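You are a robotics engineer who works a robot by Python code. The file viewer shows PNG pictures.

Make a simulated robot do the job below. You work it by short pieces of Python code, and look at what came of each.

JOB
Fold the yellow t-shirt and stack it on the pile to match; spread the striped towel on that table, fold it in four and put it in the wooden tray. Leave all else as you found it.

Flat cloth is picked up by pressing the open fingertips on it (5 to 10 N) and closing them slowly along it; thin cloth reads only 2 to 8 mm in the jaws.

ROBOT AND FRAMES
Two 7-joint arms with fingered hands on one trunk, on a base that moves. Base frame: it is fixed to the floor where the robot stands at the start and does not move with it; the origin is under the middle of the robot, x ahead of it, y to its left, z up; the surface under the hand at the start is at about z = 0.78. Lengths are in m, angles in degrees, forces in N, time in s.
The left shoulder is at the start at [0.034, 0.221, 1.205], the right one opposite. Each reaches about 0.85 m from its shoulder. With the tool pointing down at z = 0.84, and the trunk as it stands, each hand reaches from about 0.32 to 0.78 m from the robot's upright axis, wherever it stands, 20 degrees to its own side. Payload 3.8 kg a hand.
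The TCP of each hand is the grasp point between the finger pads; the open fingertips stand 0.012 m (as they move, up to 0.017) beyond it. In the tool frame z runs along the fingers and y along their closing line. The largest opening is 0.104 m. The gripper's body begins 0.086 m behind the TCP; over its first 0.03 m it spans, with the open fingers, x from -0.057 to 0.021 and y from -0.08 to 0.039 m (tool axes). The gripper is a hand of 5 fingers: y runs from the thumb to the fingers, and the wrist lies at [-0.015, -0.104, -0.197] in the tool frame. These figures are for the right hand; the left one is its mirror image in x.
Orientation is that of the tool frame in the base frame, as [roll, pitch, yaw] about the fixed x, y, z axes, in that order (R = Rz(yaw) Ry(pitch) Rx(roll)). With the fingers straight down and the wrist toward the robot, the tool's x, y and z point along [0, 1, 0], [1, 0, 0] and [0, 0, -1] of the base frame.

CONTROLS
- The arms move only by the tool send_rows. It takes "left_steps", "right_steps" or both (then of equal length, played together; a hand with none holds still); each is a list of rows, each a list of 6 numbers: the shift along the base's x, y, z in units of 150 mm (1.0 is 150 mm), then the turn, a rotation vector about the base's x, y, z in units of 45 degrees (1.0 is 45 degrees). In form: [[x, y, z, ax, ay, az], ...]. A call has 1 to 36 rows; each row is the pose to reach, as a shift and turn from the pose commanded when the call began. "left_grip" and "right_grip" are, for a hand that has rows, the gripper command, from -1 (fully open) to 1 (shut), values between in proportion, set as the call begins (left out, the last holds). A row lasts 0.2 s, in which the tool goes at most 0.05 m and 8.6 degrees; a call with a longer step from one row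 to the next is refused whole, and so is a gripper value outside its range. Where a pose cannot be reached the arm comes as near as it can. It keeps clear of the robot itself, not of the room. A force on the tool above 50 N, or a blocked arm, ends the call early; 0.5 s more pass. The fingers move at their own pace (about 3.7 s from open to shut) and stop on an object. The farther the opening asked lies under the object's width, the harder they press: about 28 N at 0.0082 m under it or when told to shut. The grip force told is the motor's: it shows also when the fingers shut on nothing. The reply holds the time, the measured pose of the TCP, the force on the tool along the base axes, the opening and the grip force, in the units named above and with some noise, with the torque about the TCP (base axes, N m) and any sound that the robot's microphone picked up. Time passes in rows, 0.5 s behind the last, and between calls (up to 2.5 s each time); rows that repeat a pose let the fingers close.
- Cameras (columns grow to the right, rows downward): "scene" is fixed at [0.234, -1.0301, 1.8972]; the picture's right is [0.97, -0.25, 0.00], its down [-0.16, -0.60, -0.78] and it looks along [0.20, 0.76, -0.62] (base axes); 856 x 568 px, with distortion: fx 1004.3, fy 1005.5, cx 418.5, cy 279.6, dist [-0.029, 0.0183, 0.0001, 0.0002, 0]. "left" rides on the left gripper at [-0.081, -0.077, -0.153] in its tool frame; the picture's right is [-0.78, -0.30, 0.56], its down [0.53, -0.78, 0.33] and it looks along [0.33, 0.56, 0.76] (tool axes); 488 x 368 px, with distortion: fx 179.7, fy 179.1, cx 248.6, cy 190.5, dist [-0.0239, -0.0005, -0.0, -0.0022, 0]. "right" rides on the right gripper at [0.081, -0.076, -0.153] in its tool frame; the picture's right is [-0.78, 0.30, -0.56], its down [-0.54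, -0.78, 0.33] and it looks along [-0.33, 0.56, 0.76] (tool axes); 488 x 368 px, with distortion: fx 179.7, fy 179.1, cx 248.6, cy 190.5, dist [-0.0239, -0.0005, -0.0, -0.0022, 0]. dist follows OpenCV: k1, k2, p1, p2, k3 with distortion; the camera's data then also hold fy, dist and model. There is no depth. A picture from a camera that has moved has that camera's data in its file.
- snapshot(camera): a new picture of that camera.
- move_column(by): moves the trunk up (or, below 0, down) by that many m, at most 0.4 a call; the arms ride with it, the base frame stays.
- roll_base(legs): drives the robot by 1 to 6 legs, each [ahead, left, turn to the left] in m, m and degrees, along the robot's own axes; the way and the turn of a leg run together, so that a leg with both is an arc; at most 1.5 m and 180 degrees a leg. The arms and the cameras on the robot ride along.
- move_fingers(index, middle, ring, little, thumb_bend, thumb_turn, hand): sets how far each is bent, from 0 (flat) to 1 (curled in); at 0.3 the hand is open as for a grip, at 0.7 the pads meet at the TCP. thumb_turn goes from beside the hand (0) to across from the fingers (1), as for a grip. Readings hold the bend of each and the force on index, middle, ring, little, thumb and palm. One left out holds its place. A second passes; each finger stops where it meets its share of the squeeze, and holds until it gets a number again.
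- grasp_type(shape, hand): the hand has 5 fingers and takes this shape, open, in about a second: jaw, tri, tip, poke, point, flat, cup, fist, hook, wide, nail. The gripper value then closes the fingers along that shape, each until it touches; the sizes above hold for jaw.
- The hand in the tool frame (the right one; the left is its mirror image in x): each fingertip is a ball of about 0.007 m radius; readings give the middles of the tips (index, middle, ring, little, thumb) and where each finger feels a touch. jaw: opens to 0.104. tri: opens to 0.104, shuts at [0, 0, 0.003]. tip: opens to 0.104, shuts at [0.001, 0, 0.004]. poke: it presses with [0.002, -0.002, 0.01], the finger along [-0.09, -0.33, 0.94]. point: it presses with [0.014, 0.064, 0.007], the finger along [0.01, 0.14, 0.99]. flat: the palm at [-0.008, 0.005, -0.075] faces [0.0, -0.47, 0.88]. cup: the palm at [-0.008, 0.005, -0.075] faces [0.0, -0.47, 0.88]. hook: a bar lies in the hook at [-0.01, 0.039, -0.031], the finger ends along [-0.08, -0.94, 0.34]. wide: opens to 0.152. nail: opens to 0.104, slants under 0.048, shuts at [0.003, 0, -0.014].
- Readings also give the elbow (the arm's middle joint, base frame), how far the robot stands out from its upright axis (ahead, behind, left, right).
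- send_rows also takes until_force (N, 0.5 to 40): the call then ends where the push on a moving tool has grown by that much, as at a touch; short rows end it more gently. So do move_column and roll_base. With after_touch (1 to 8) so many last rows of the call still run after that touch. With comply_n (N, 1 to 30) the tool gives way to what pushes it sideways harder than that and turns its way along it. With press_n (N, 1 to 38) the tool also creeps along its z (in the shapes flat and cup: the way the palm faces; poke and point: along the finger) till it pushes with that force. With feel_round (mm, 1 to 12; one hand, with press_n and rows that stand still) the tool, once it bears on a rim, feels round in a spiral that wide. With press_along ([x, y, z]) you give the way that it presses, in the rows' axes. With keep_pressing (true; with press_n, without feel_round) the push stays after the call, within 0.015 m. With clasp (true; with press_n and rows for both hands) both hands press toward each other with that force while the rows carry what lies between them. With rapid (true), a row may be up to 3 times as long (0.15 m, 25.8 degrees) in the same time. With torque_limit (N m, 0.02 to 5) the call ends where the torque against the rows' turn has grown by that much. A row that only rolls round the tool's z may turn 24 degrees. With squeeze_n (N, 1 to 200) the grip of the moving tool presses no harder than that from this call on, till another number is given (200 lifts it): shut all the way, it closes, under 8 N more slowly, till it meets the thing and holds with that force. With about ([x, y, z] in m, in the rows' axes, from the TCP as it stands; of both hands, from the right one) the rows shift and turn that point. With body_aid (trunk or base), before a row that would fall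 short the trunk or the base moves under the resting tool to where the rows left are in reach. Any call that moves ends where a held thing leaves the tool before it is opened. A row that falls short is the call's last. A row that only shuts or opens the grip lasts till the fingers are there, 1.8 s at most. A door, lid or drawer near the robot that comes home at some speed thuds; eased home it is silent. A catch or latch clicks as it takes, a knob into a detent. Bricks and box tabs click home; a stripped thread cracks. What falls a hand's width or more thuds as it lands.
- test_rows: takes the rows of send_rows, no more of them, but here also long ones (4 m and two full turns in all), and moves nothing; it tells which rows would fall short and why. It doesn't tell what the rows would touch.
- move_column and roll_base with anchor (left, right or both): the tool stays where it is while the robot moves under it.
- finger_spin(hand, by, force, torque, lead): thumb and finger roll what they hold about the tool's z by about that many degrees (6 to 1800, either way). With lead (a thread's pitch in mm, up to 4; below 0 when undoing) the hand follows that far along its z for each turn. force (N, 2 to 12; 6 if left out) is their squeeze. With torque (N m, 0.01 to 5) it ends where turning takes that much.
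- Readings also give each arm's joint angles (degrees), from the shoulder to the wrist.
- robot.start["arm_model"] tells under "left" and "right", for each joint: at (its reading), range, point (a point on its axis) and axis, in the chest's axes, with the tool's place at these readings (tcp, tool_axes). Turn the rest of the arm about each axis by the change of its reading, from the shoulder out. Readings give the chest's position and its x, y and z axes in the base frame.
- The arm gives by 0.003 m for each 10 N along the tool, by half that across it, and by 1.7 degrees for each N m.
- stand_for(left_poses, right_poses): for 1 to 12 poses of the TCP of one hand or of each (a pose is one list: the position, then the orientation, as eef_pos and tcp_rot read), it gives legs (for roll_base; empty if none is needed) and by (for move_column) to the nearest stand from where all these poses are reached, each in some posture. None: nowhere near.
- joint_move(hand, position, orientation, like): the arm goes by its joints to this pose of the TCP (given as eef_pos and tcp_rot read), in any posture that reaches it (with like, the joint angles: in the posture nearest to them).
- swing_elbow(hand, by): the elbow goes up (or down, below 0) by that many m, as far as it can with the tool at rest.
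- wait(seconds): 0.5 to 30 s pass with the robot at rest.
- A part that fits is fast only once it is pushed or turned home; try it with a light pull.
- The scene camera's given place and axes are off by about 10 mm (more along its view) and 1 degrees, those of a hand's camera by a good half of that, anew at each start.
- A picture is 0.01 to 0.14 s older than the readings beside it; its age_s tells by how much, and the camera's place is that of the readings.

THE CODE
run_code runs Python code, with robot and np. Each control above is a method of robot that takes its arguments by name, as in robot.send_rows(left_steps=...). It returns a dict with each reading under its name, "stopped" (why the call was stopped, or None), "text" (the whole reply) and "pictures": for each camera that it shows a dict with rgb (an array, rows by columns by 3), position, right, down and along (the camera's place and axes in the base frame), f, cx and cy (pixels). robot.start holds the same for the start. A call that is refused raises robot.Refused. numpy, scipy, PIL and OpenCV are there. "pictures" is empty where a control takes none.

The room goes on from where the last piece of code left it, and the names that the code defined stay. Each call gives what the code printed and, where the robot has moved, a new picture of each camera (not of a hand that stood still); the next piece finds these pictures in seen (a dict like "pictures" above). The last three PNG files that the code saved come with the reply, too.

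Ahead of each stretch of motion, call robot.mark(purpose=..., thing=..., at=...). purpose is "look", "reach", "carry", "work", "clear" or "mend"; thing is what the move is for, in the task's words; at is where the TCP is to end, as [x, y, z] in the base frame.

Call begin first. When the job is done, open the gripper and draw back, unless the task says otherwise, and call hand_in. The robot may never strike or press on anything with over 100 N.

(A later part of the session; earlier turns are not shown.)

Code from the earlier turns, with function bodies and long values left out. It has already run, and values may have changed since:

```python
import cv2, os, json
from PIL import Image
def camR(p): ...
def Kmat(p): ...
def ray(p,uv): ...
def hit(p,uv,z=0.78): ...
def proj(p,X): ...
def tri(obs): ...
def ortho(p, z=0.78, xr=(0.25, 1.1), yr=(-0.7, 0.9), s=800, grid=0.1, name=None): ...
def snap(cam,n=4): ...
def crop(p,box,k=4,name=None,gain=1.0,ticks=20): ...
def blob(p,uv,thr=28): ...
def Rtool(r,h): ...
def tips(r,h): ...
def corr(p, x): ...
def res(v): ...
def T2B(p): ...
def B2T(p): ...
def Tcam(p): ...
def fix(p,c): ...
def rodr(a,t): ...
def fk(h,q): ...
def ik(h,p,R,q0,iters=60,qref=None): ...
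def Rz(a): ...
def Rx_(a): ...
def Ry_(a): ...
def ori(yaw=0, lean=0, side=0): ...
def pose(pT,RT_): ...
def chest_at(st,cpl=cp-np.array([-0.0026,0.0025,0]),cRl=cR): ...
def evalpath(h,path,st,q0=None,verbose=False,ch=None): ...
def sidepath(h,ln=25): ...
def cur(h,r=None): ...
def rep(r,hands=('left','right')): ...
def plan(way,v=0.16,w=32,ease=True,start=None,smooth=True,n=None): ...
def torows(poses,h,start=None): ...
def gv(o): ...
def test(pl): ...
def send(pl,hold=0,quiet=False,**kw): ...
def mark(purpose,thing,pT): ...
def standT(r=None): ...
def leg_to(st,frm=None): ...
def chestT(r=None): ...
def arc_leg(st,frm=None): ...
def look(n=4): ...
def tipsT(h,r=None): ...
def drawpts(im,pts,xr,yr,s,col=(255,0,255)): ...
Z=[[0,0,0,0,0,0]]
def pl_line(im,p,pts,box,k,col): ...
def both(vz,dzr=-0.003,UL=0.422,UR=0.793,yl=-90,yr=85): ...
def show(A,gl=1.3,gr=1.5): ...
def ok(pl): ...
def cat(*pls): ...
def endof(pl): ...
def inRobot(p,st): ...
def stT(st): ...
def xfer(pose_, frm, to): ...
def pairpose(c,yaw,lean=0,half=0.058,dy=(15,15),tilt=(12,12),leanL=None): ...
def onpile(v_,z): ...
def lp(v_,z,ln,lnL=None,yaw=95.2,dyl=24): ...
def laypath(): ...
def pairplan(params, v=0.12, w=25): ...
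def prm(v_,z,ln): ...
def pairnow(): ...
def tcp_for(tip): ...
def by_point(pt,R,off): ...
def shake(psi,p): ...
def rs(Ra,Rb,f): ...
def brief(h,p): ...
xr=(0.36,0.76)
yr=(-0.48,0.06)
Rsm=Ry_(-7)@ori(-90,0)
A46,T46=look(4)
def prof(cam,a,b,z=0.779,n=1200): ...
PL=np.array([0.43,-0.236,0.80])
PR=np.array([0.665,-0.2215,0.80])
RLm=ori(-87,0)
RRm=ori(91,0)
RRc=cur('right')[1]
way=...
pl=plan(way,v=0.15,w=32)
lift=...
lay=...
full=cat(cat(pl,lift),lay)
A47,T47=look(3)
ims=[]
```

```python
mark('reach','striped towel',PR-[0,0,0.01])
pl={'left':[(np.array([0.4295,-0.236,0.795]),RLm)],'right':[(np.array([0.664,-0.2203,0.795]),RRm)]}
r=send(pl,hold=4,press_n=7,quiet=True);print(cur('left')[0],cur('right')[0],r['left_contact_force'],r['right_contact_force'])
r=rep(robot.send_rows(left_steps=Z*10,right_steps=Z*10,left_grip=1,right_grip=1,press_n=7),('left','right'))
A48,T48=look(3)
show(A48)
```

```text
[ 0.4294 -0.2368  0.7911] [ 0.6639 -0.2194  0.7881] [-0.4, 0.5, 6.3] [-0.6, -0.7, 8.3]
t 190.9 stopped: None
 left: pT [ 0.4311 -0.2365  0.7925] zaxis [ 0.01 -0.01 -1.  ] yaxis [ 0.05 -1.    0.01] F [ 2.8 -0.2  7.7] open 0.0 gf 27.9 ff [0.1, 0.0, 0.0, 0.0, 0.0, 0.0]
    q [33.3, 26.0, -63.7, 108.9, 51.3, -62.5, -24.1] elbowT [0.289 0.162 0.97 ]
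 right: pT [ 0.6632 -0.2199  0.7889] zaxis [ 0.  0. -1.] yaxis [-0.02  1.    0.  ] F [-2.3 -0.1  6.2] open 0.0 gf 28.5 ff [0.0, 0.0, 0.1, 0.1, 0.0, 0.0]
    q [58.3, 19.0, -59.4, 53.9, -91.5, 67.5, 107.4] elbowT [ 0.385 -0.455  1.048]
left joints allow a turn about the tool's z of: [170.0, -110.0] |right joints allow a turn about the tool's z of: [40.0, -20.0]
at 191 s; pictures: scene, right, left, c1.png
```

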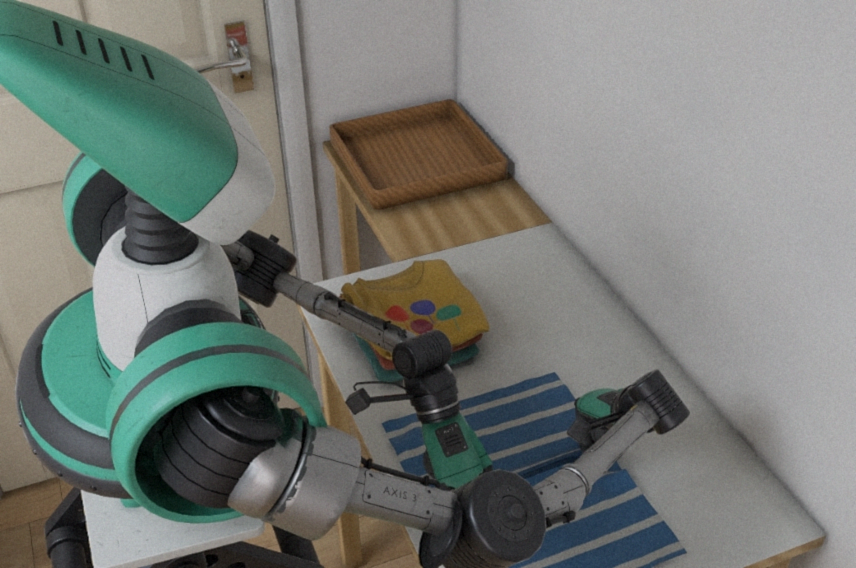

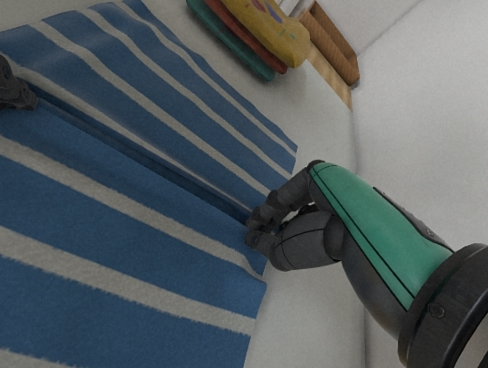

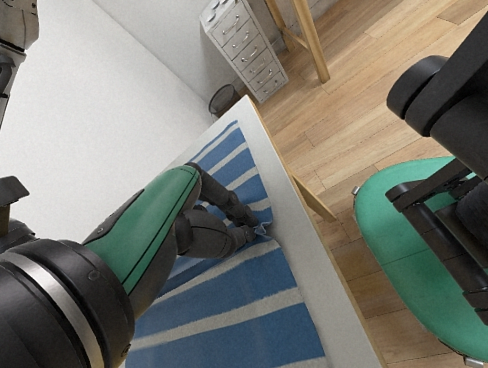

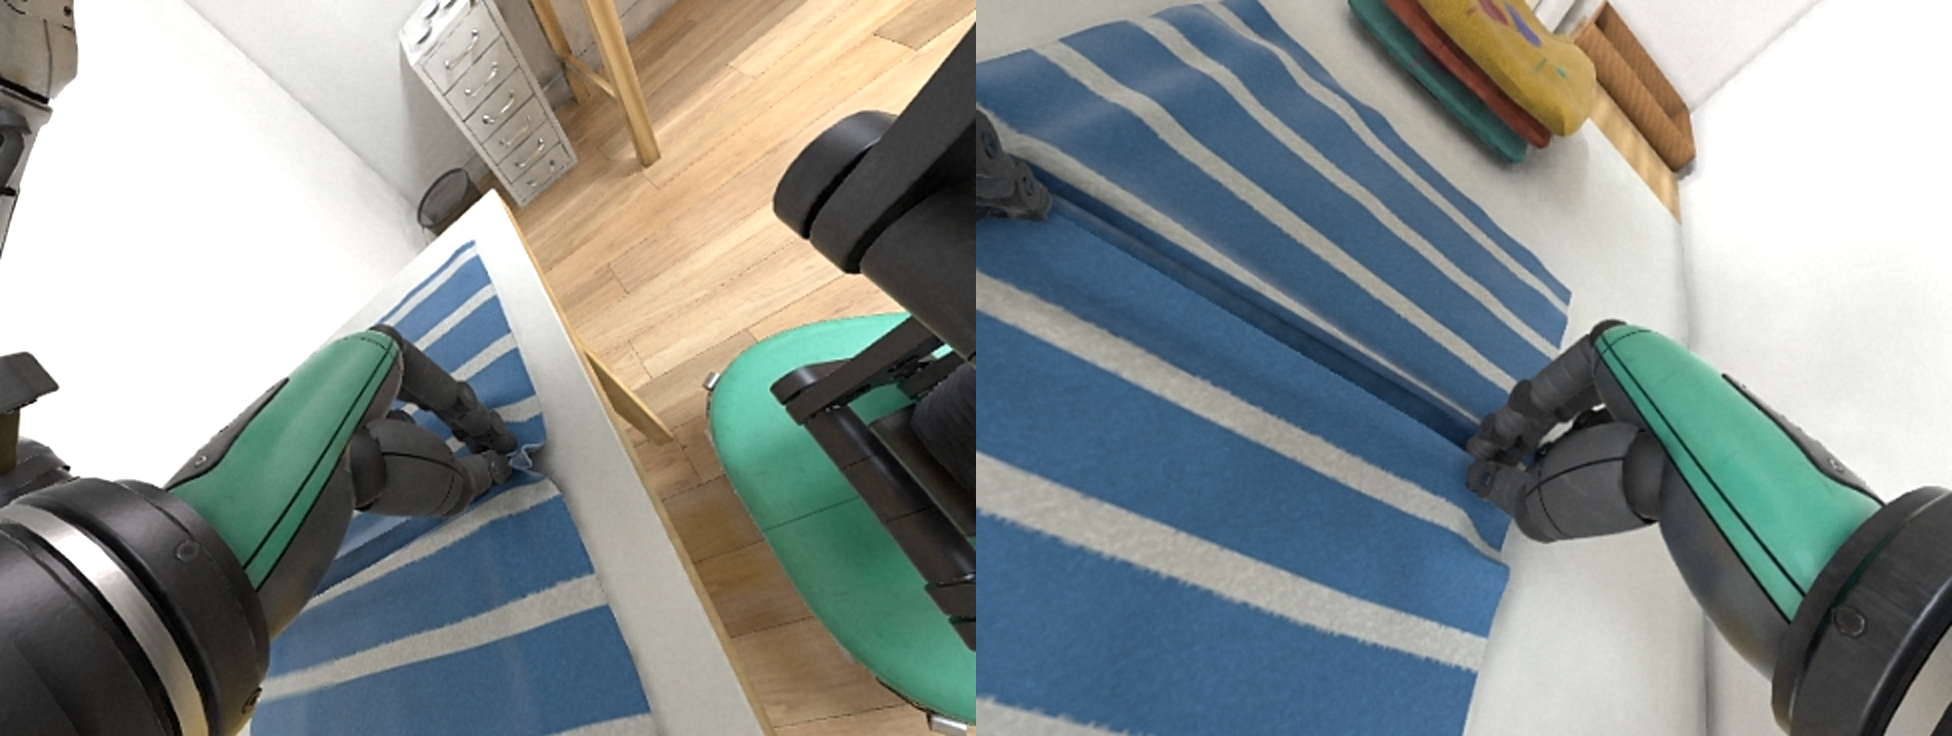

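```python
for uv in [(555,373),(686,552),(383,424)]: print(hit(T48['scene'],uv,0.78))
for cn in ('left','right'):
    for u in (0.42,0.6,0.66):
        print(cn,u,np.round(prof(T48[cn],(u,0.0),(u,-0.458))[:,1],3))
lift=plan({'left':[((0.435,-0.225,0.87),RLm),((0.443,-0.165,1.0),ori(-90,0))],'right':[((0.668,-0.213,0.868),RRm),((0.676,-0.165,0.998),ori(90,5))]},v=0.11)
print(len(lift['left']))
if ok(lift):
    mark('work','striped towel',(0.676,-0.165,1.0))
    r=send(lift,hold=1)
    A49,T49=look(3)
    show(A49)
    crop(A49['scene'],(380,200,720,540),3,'a.png',gain=1.3)
```

```text
[ 0.6997 -0.045   0.78  ]
[ 0.7007 -0.4151  0.78  ]
[ 0.4092 -0.0426  0.78  ]
left 0.42 [-0.121 -0.157 -0.17  -0.206 -0.216 -0.23  -0.232 -0.253 -0.265 -0.298 -0.313 -0.346 -0.381 -0.385]
left 0.6 [-0.132 -0.133 -0.213 -0.22  -0.223 -0.227 -0.289 -0.296 -0.317 -0.325]
left 0.66 [-0.137 -0.138 -0.253 -0.261 -0.263 -0.277 -0.285 -0.294]
right 0.42 [-0.032 -0.055 -0.081 -0.1   -0.117 -0.153 -0.168 -0.203]
right 0.6 [-0.038 -0.058 -0.073 -0.107 -0.121 -0.156 -0.169 -0.198 -0.202 -0.249 -0.262 -0.297 -0.311 -0.346]
right 0.66 [-0.04  -0.042 -0.047 -0.053 -0.073 -0.106 -0.123 -0.156 -0.171 -0.206 -0.217 -0.246 -0.259 -0.295 -0.309 -0.336]
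13
t 193.9 stopped: None
 left: pT [ 0.4416 -0.1644  0.9949] zaxis [-0.01  0.01 -1.  ] yaxis [ 0.01 -1.   -0.01] F [ 1.4 -0.3 -0.6] open 0.0 gf 27.9 ff [0.0, 0.0, 0.1, 0.1, 0.0, 0.1]
    q [48.0, 33.3, -45.3, 126.9, 75.5, -86.5, -15.5] elbowT [0.338 0.2   1.033]
 right: pT [ 0.6765 -0.1656  0.9941] zaxis [-0.    0.08 -1.  ] yaxis [-0.    1.    0.08] F [-1.8 -0.4 -0.2] open 0.0 gf 28.0 ff [0.1, 0.0, 0.0, 0.0, 0.0, 0.0]
    q [73.5, 18.7, -55.6, 65.1, -87.4, 78.8, 127.1] elbowT [ 0.418 -0.456  1.117]
left joints allow a turn about the tool's z of: [180.0, -160.0] |right joints allow a turn about the tool's z of: [30.0, -30.0]
at 195 s; pictures: scene, right, left, c1.png, a.png
```

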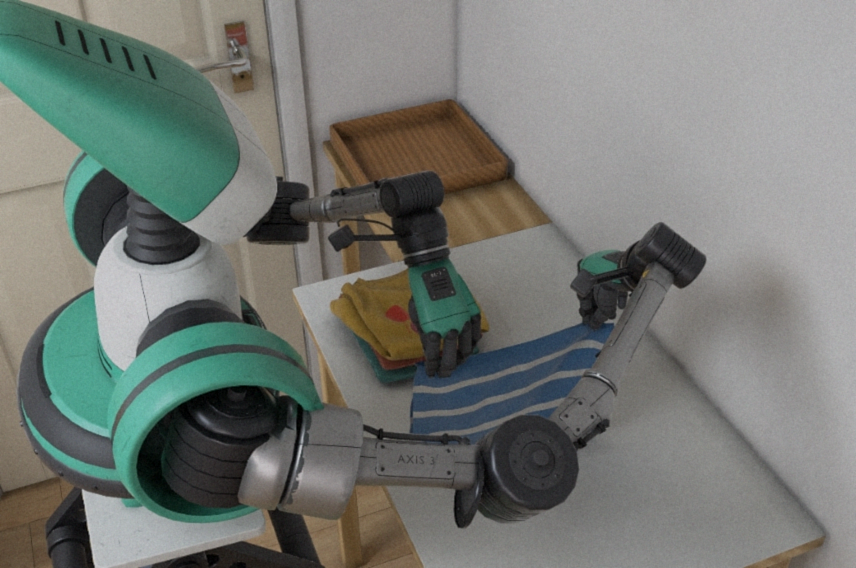

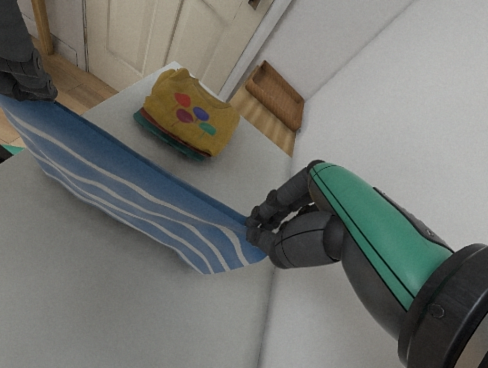

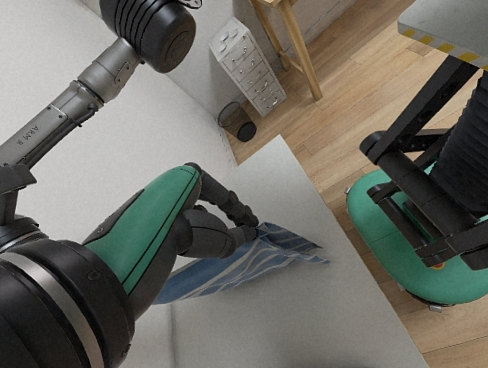

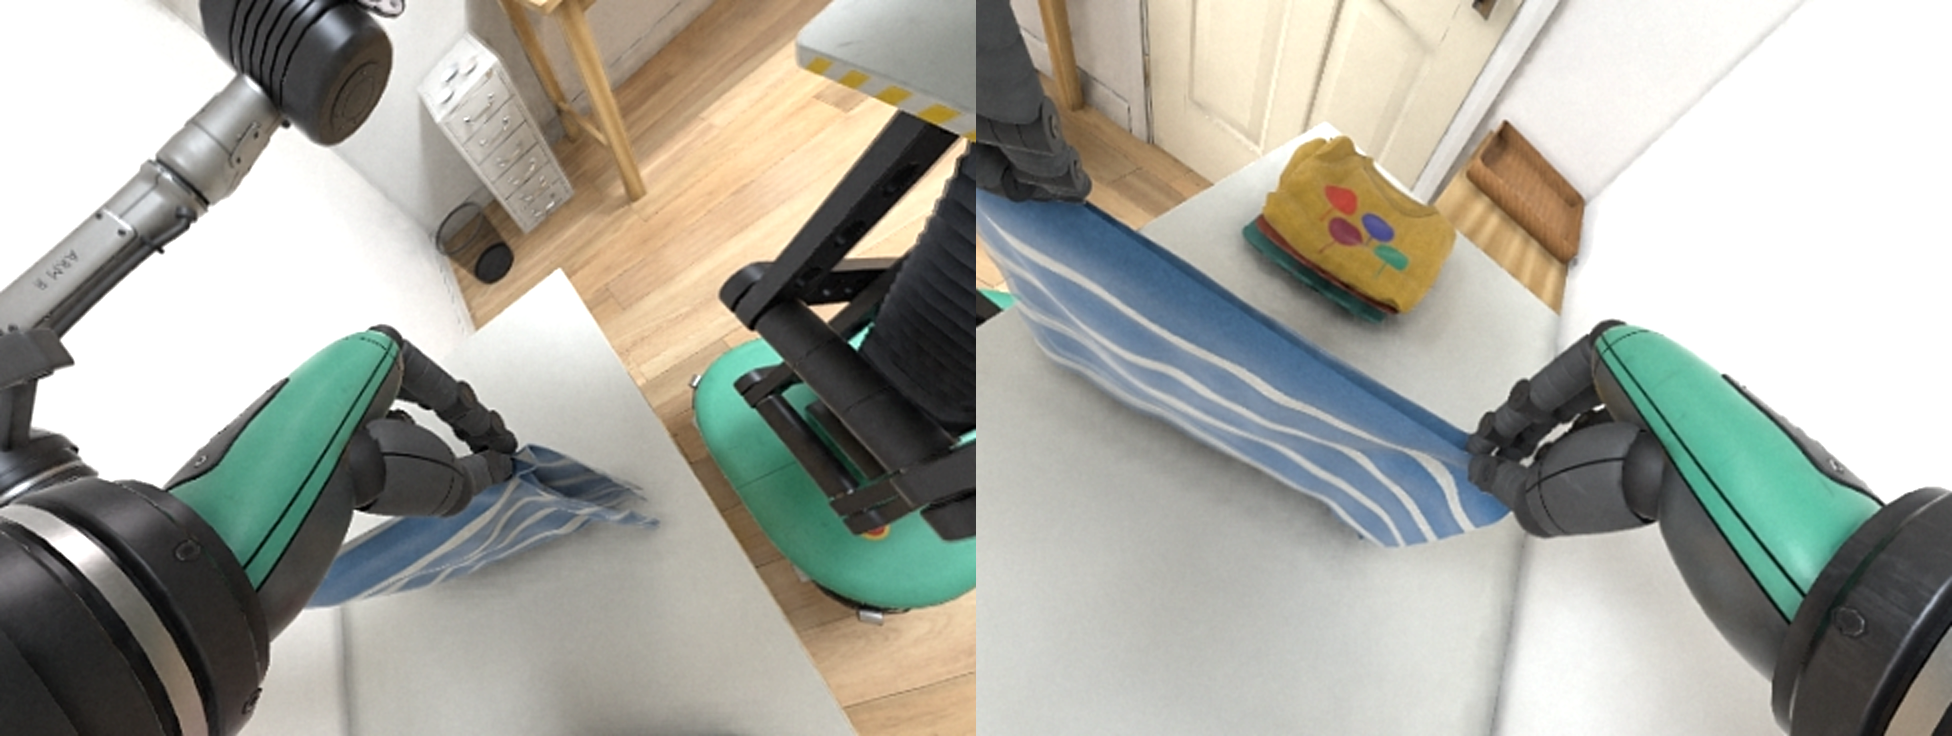

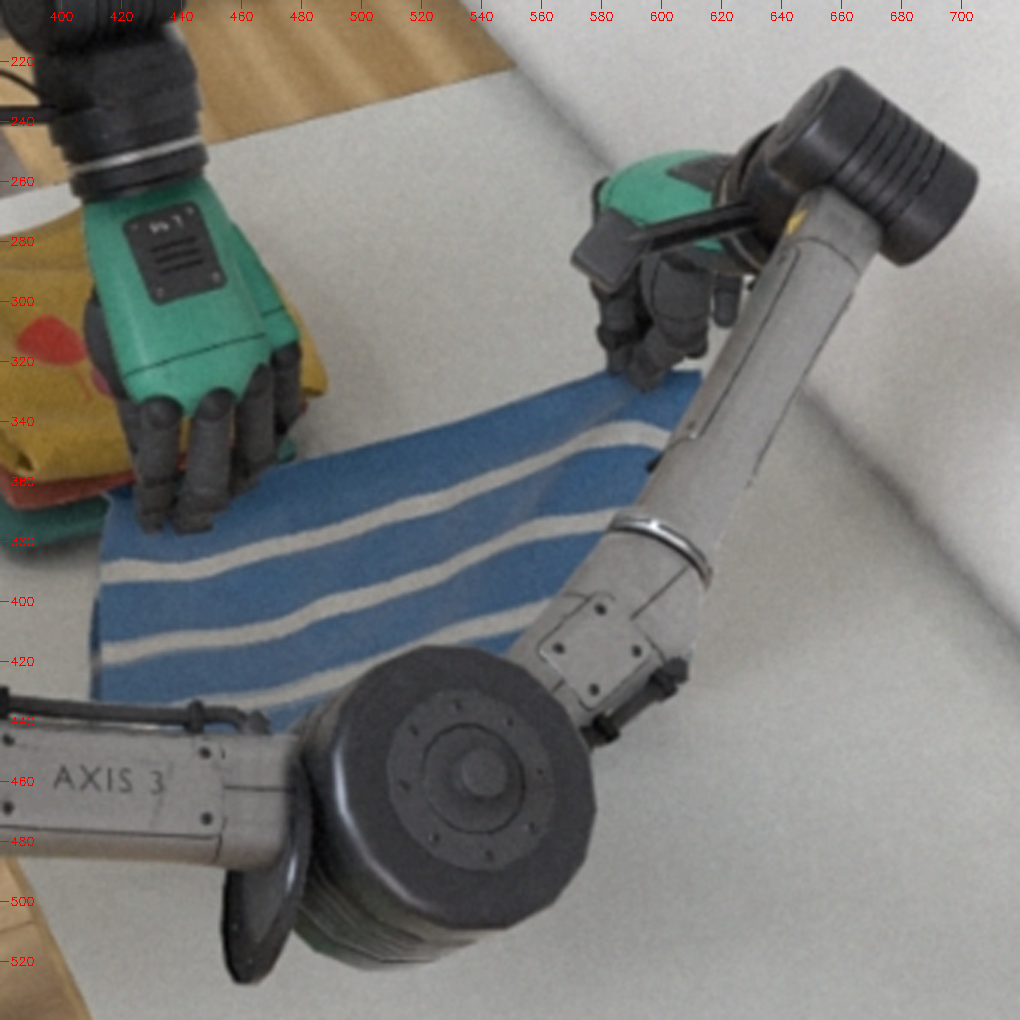

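```python
A50,T50=look(4)
crop(A50['left'],(230,200,350,300),10,'a.png',gain=1.4,ticks=10)
crop(A50['right'],(150,195,290,290),9,'b.png',gain=1.4,ticks=10)
crop(A50['right'],(0,85,140,230),7,'c.png',gain=1.4,ticks=10)
for cn in ('left','right'): print(cn,T50[cn]['position'])
```

```text
left [ 0.3569 -0.0892  1.1518]
right [ 0.5901 -0.2533  1.1386]
at 196 s; pictures: a.png, b.png, c.png
```

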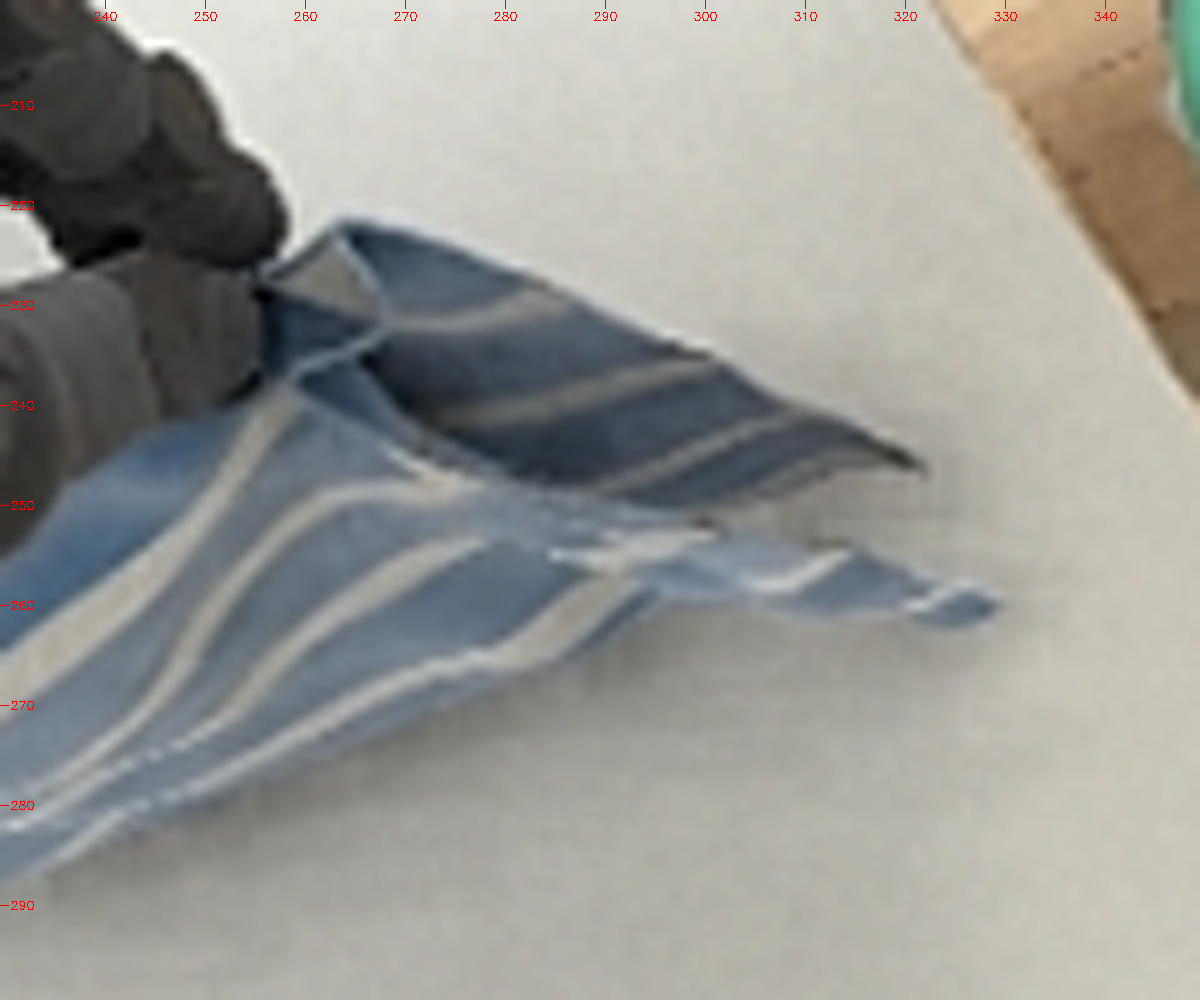

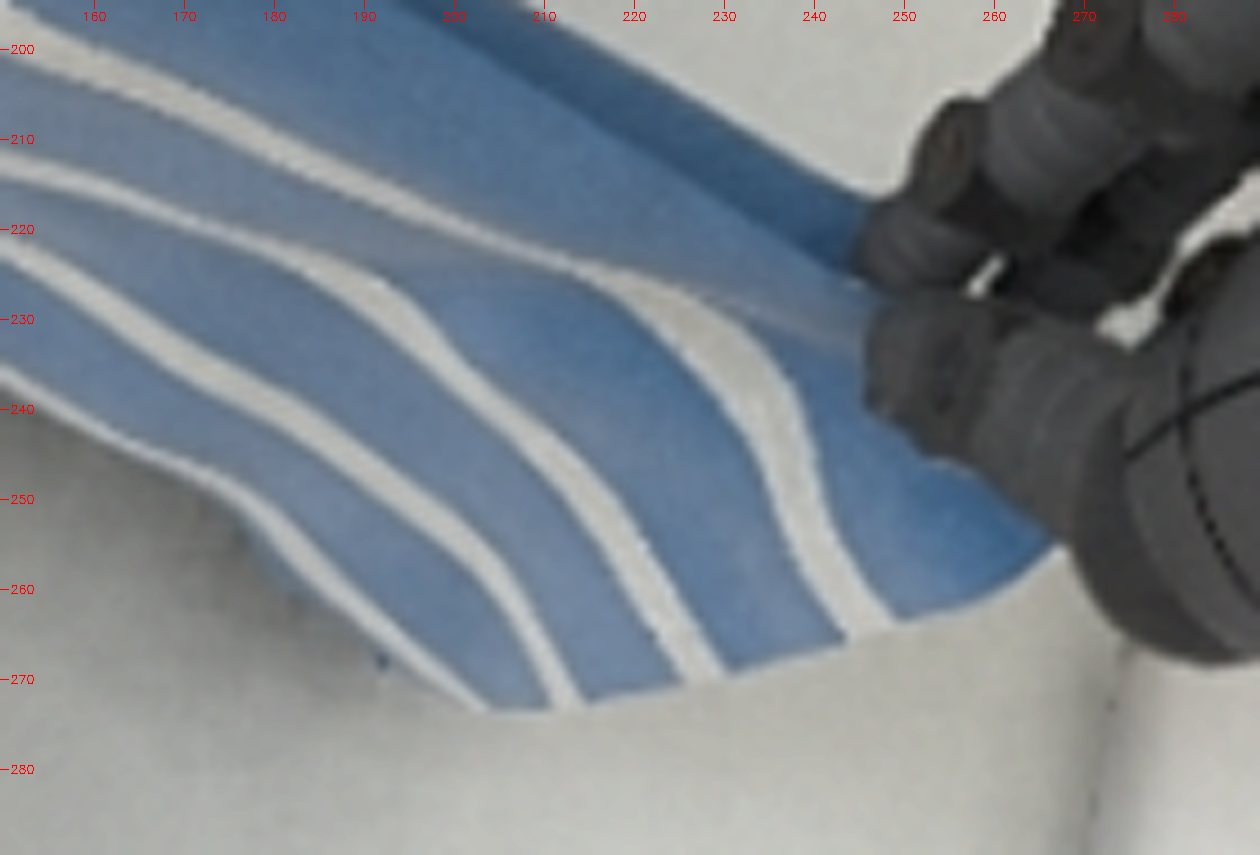

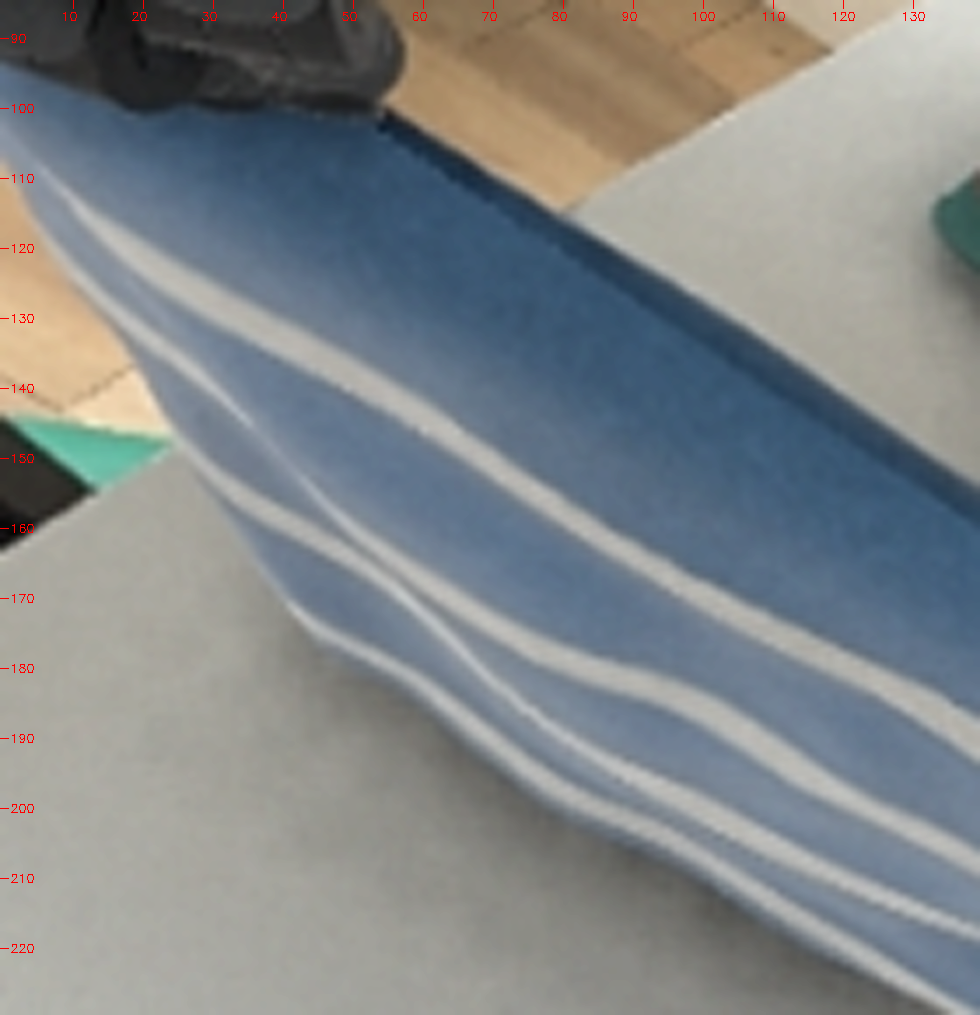

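```python
way={'left':[((0.442,-0.195,0.962),ori(-90,-3)),((0.44,-0.28,0.882),ori(-90,-12)),((0.438,-0.368,0.806),ori(-90,-20))],
     'right':[((0.676,-0.195,0.960),ori(90,8)),((0.674,-0.28,0.88),Ry_(-3)@ori(90,14)),((0.672,-0.368,0.803),Ry_(-6)@ori(88,20))]}
lay=plan(way,v=0.085)
rel=plan({'left':[((0.438,-0.39,0.806),ori(-90,-20))],'right':[((0.672,-0.39,0.803),Ry_(-6)@ori(88,20))]},n=7,start=endof(lay))
print(len(lay['left']),brief('left',cat(lay,rel)['left']),brief('right',cat(lay,rel)['right']))
if ok(cat(lay,rel)):
    mark('work','striped towel',(0.672,-0.368,0.803))
    r=send(lay)
    A51,T51=look(3)
    show(A51)
    crop(A51['scene'],(380,340,720,568),4,'a.png',gain=1.3)
```

```text
19 maxerr 0.0003 minmargin 9.6 qend [ 62. -13. -87.  68.  60. -71.  -9.] maxerr 0.0001 minmargin 39.2 qend [ 61.  37. -69.  41. -47.  73.  70.]
t 200.3 stopped: None
 left: pT [ 0.4383 -0.3677  0.8058] zaxis [-0.    0.34 -0.94] yaxis [-0.   -0.94 -0.34] F [ 2.   0.4 -0.9] open 0.0 gf 27.9 ff [0.0, 0.0, 0.0, 0.1, 0.0, 0.1]
    q [60.2, -8.8, -85.3, 74.4, 57.0, -73.1, -8.6] elbowT [ 0.383 -0.016  1.045]
 right: pT [ 0.6717 -0.3684  0.8026] zaxis [ 0.1   0.34 -0.93] yaxis [0.   0.94 0.35] F [-2.7 -0.3  0.2] open 0.0 gf 28.2 ff [0.0, 0.1, 0.0, 0.0, 0.0, 0.0]
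    q [51.0, 31.9, -42.6, 45.0, -69.9, 76.9, 76.7] elbowT [ 0.349 -0.522  1.041]
left joints allow a turn about the tool's z of: [30.0, -70.0] |right joints allow a turn about the tool's z of: [60.0, -20.0]
at 200 s; pictures: scene, right, left, c1.png, a.png
```

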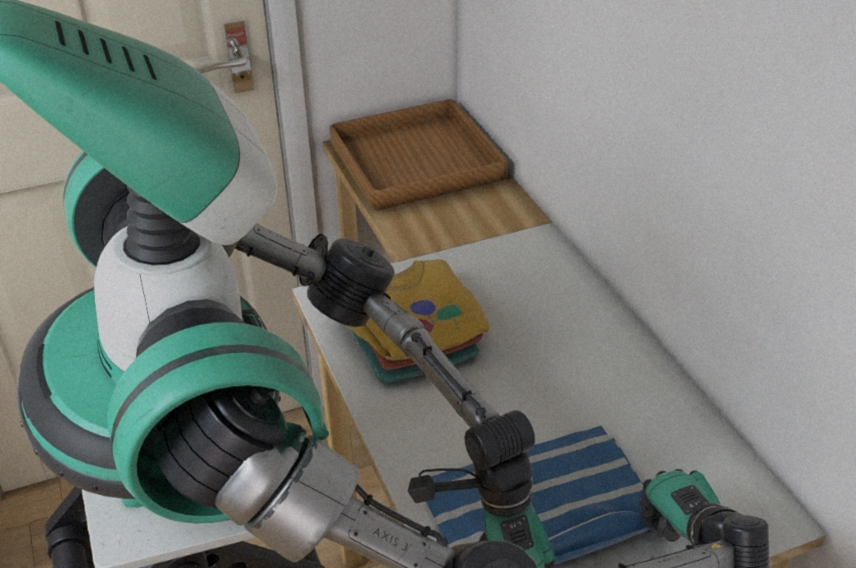

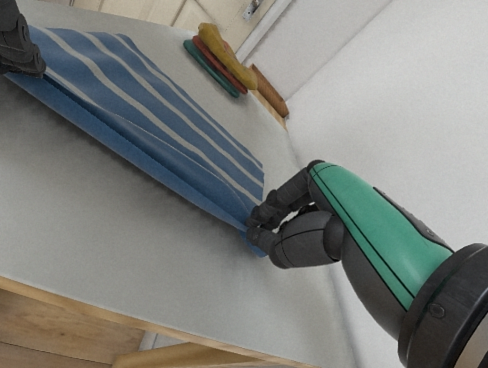

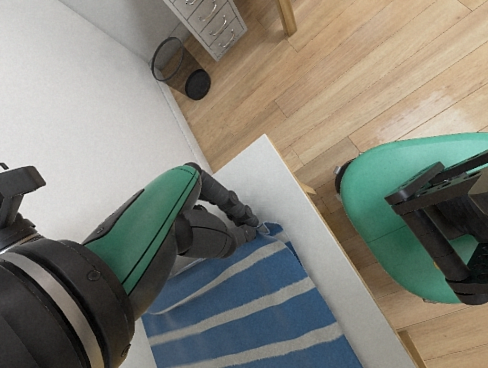

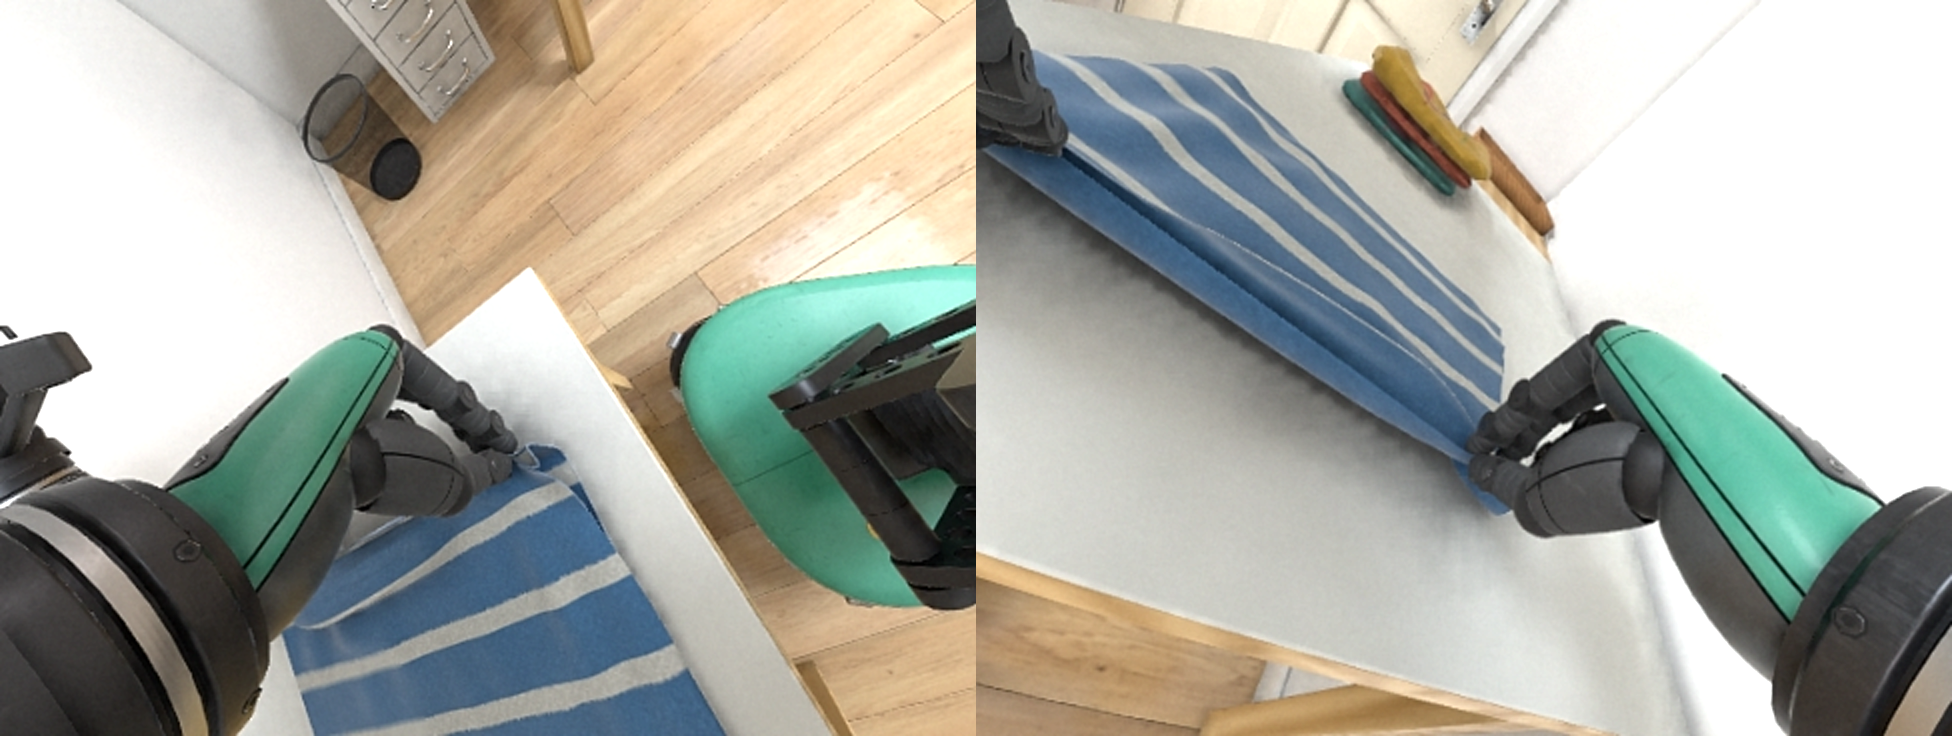

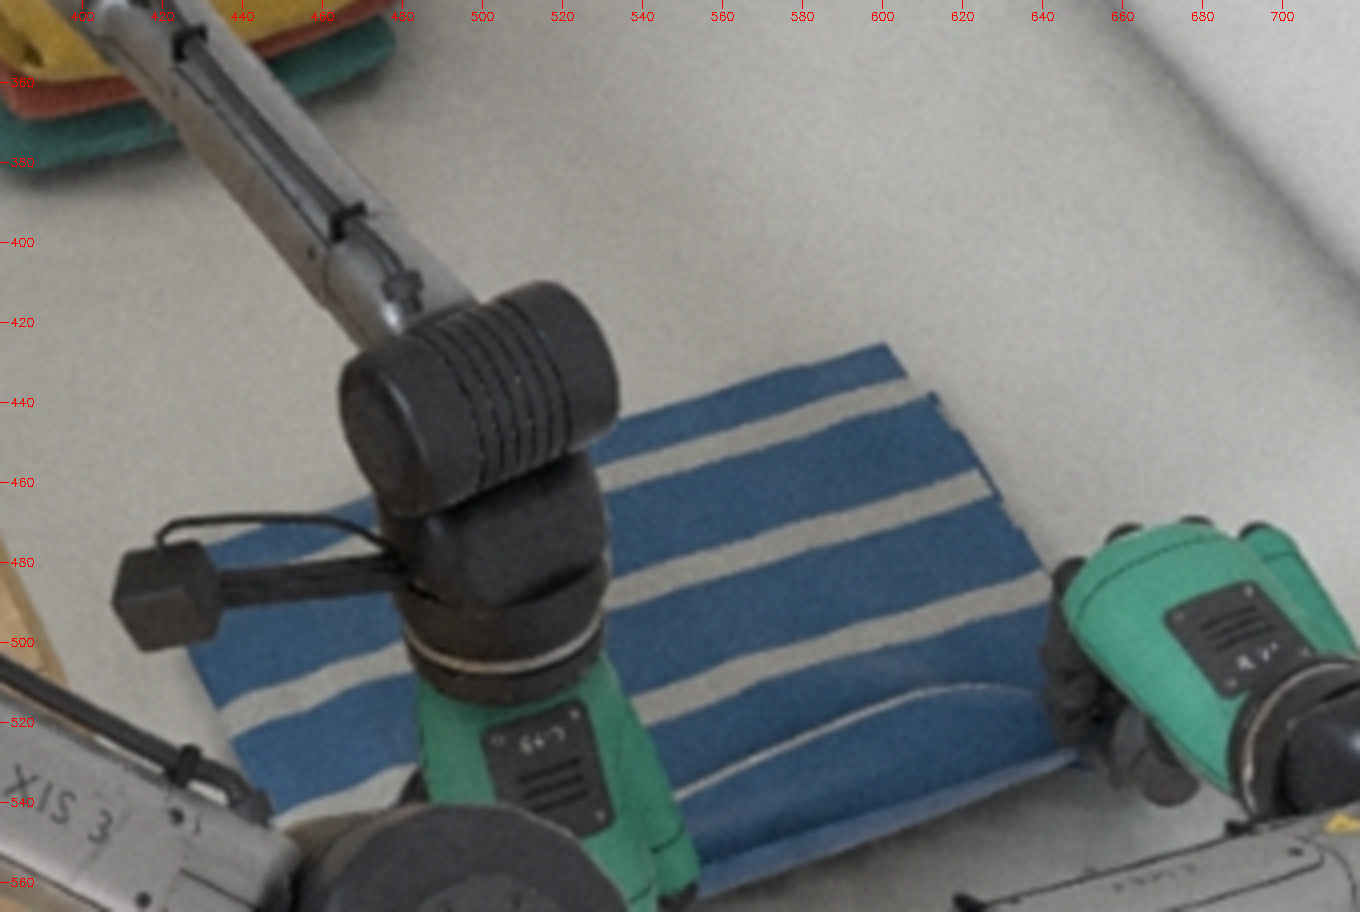

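```python
A52,T52=look(4)
crop(A52['scene'],(570,415,670,515),10,'a.png',gain=1.4,ticks=10)
crop(A52['left'],(230,200,380,368),7,'b.png',gain=1.3,ticks=10)
for uv in [(600.5,425.5),(613,438),(608,436),(626,460),(640,485)]: print(uv,hit(T52['scene'],uv,0.781))
for u in (0.412,0.43,0.46): print(u,np.round(prof(T52['left'],(u,-0.2),(u,-0.40),z=0.783)[:,1],3))
print(np.round(prof(T52['scene'],(0.44,-0.15),(0.44,-0.40),z=0.783)[:,1],3))
```

```text
(600.5, 425.5) [ 0.7093 -0.1729  0.781 ]
(613, 438) [ 0.7138 -0.202   0.781 ]
(608, 436) [ 0.709  -0.1957  0.781 ]
(626, 460) [ 0.7094 -0.2465  0.781 ]
(640, 485) [ 0.7038 -0.2942  0.781 ]
0.412 [-0.205 -0.208 -0.208 -0.211 -0.211 -0.213 -0.213 -0.214 -0.228 -0.228 -0.247 -0.275 -0.276 -0.276 -0.321 -0.333 -0.345 -0.352]
0.43 [-0.206 -0.232 -0.245 -0.281 -0.293 -0.329 -0.339 -0.364]
0.46 [-0.212 -0.231 -0.243 -0.279 -0.292 -0.329 -0.34  -0.355]
[-0.169 -0.175 -0.179 -0.183 -0.195 -0.199 -0.2   -0.201 -0.202 -0.231 -0.249 -0.263 -0.264 -0.276]
at 200 s; pictures: a.png, b.png
```

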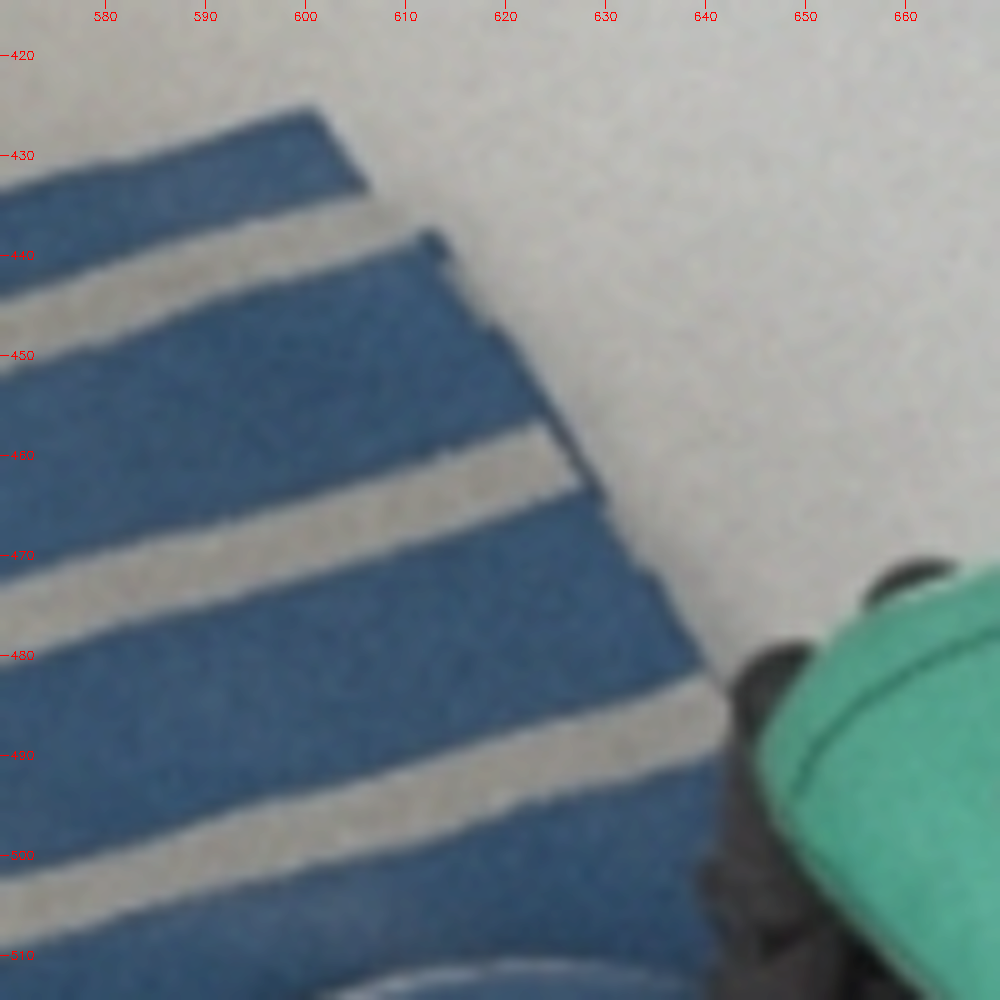

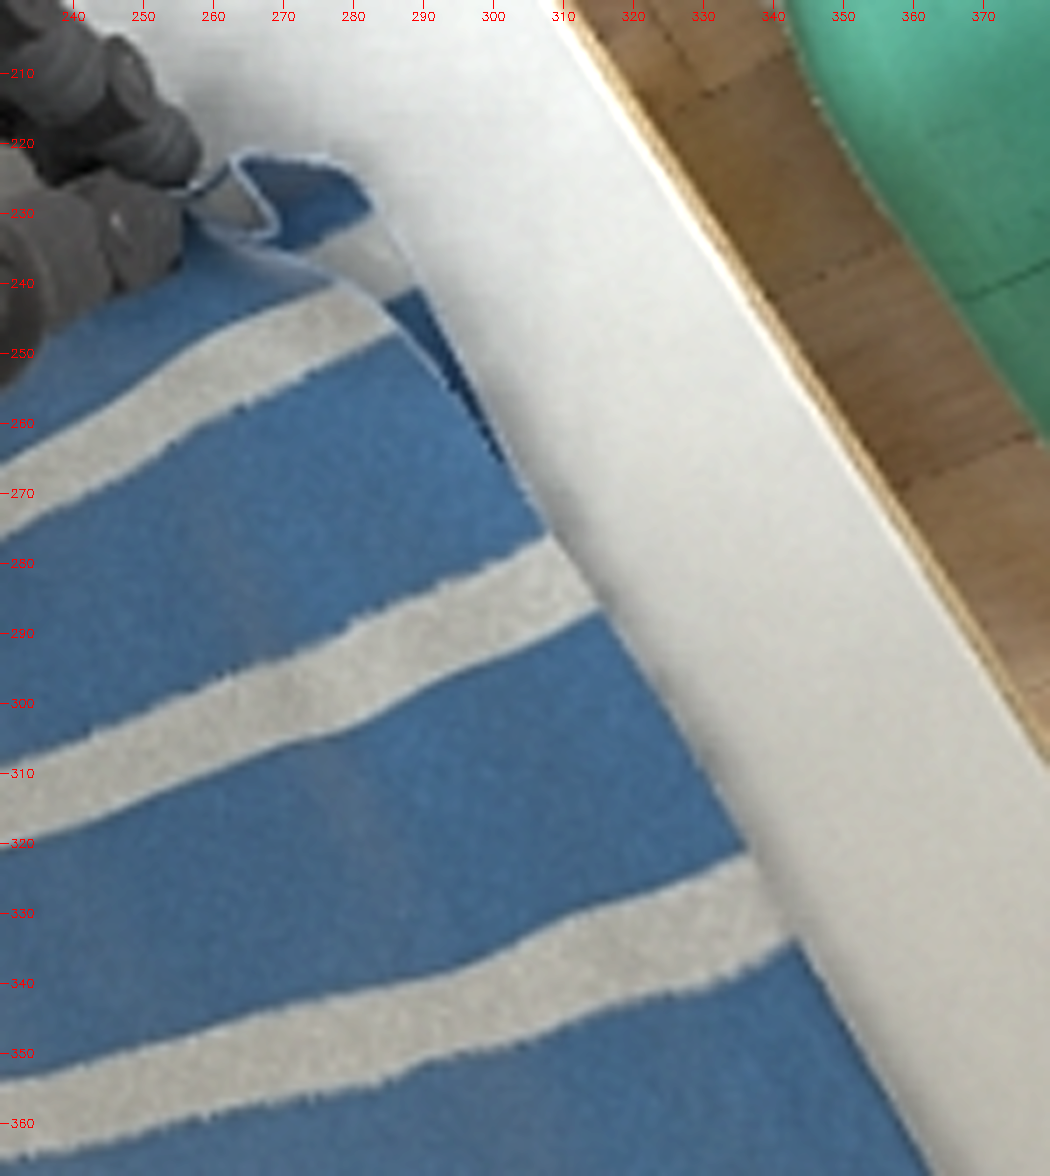

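```python
RLe=ori(-90,-8);RRe=Ry_(-10)@ori(86,10)
pl=plan({'left':[((0.438,-0.374,0.797),rs(cur('left')[1],RLe,.5)),((0.438,-0.392,0.7955),RLe)],'right':[((0.672,-0.374,0.7945),rs(cur('right')[1],RRe,.5)),((0.672,-0.392,0.7925),RRe)]},v=0.04,w=20)
print(len(pl['left']),brief('left',pl['left']),brief('right',pl['right']))
if ok(pl):
    mark('work','striped towel',(0.672,-0.392,0.7925))
    r=send(pl)
    A53,T53=look(4)
    crop(A53['scene'],(570,415,690,535),8,'a.png',gain=1.4,ticks=10)
    crop(A53['left'],(230,200,380,368),7,'b.png',gain=1.3,ticks=10)
```

```text
6 maxerr 0.0002 minmargin 15.2 qend [ 56.  -5. -84.  77.  56. -61. -11.] maxerr 0.0001 minmargin 40.3 qend [ 53.  42. -58.  58. -66.  63.  81.]
t 202.0 stopped: None
 left: pT [ 0.4377 -0.3922  0.7963] zaxis [-0.    0.14 -0.99] yaxis [-0.01 -0.99 -0.14] F [ 2.   0.4 -0.1] open 0.0 gf 28.1 ff [0.0, 0.0, 0.1, 0.0, 0.0, 0.0]
    q [58.7, -5.0, -86.5, 76.9, 58.6, -59.6, -10.5] elbowT [0.381 0.003 1.036]
 right: pT [ 0.6714 -0.3917  0.7933] zaxis [ 0.18  0.17 -0.97] yaxis [0.03 0.98 0.18] F [-2.6  0.1  1.3] open 0.0 gf 27.8 ff [0.0, 0.1, 0.1, 0.0, 0.1, 0.1]
    q [47.6, 38.6, -45.1, 58.0, -76.3, 67.7, 83.0] elbowT [ 0.326 -0.55   1.042]
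left joints allow a turn about the tool's z of: [40.0, -70.0] |right joints allow a turn about the tool's z of: [60.0, -50.0]
at 202 s; pictures: scene, right, left, a.png, b.png
```

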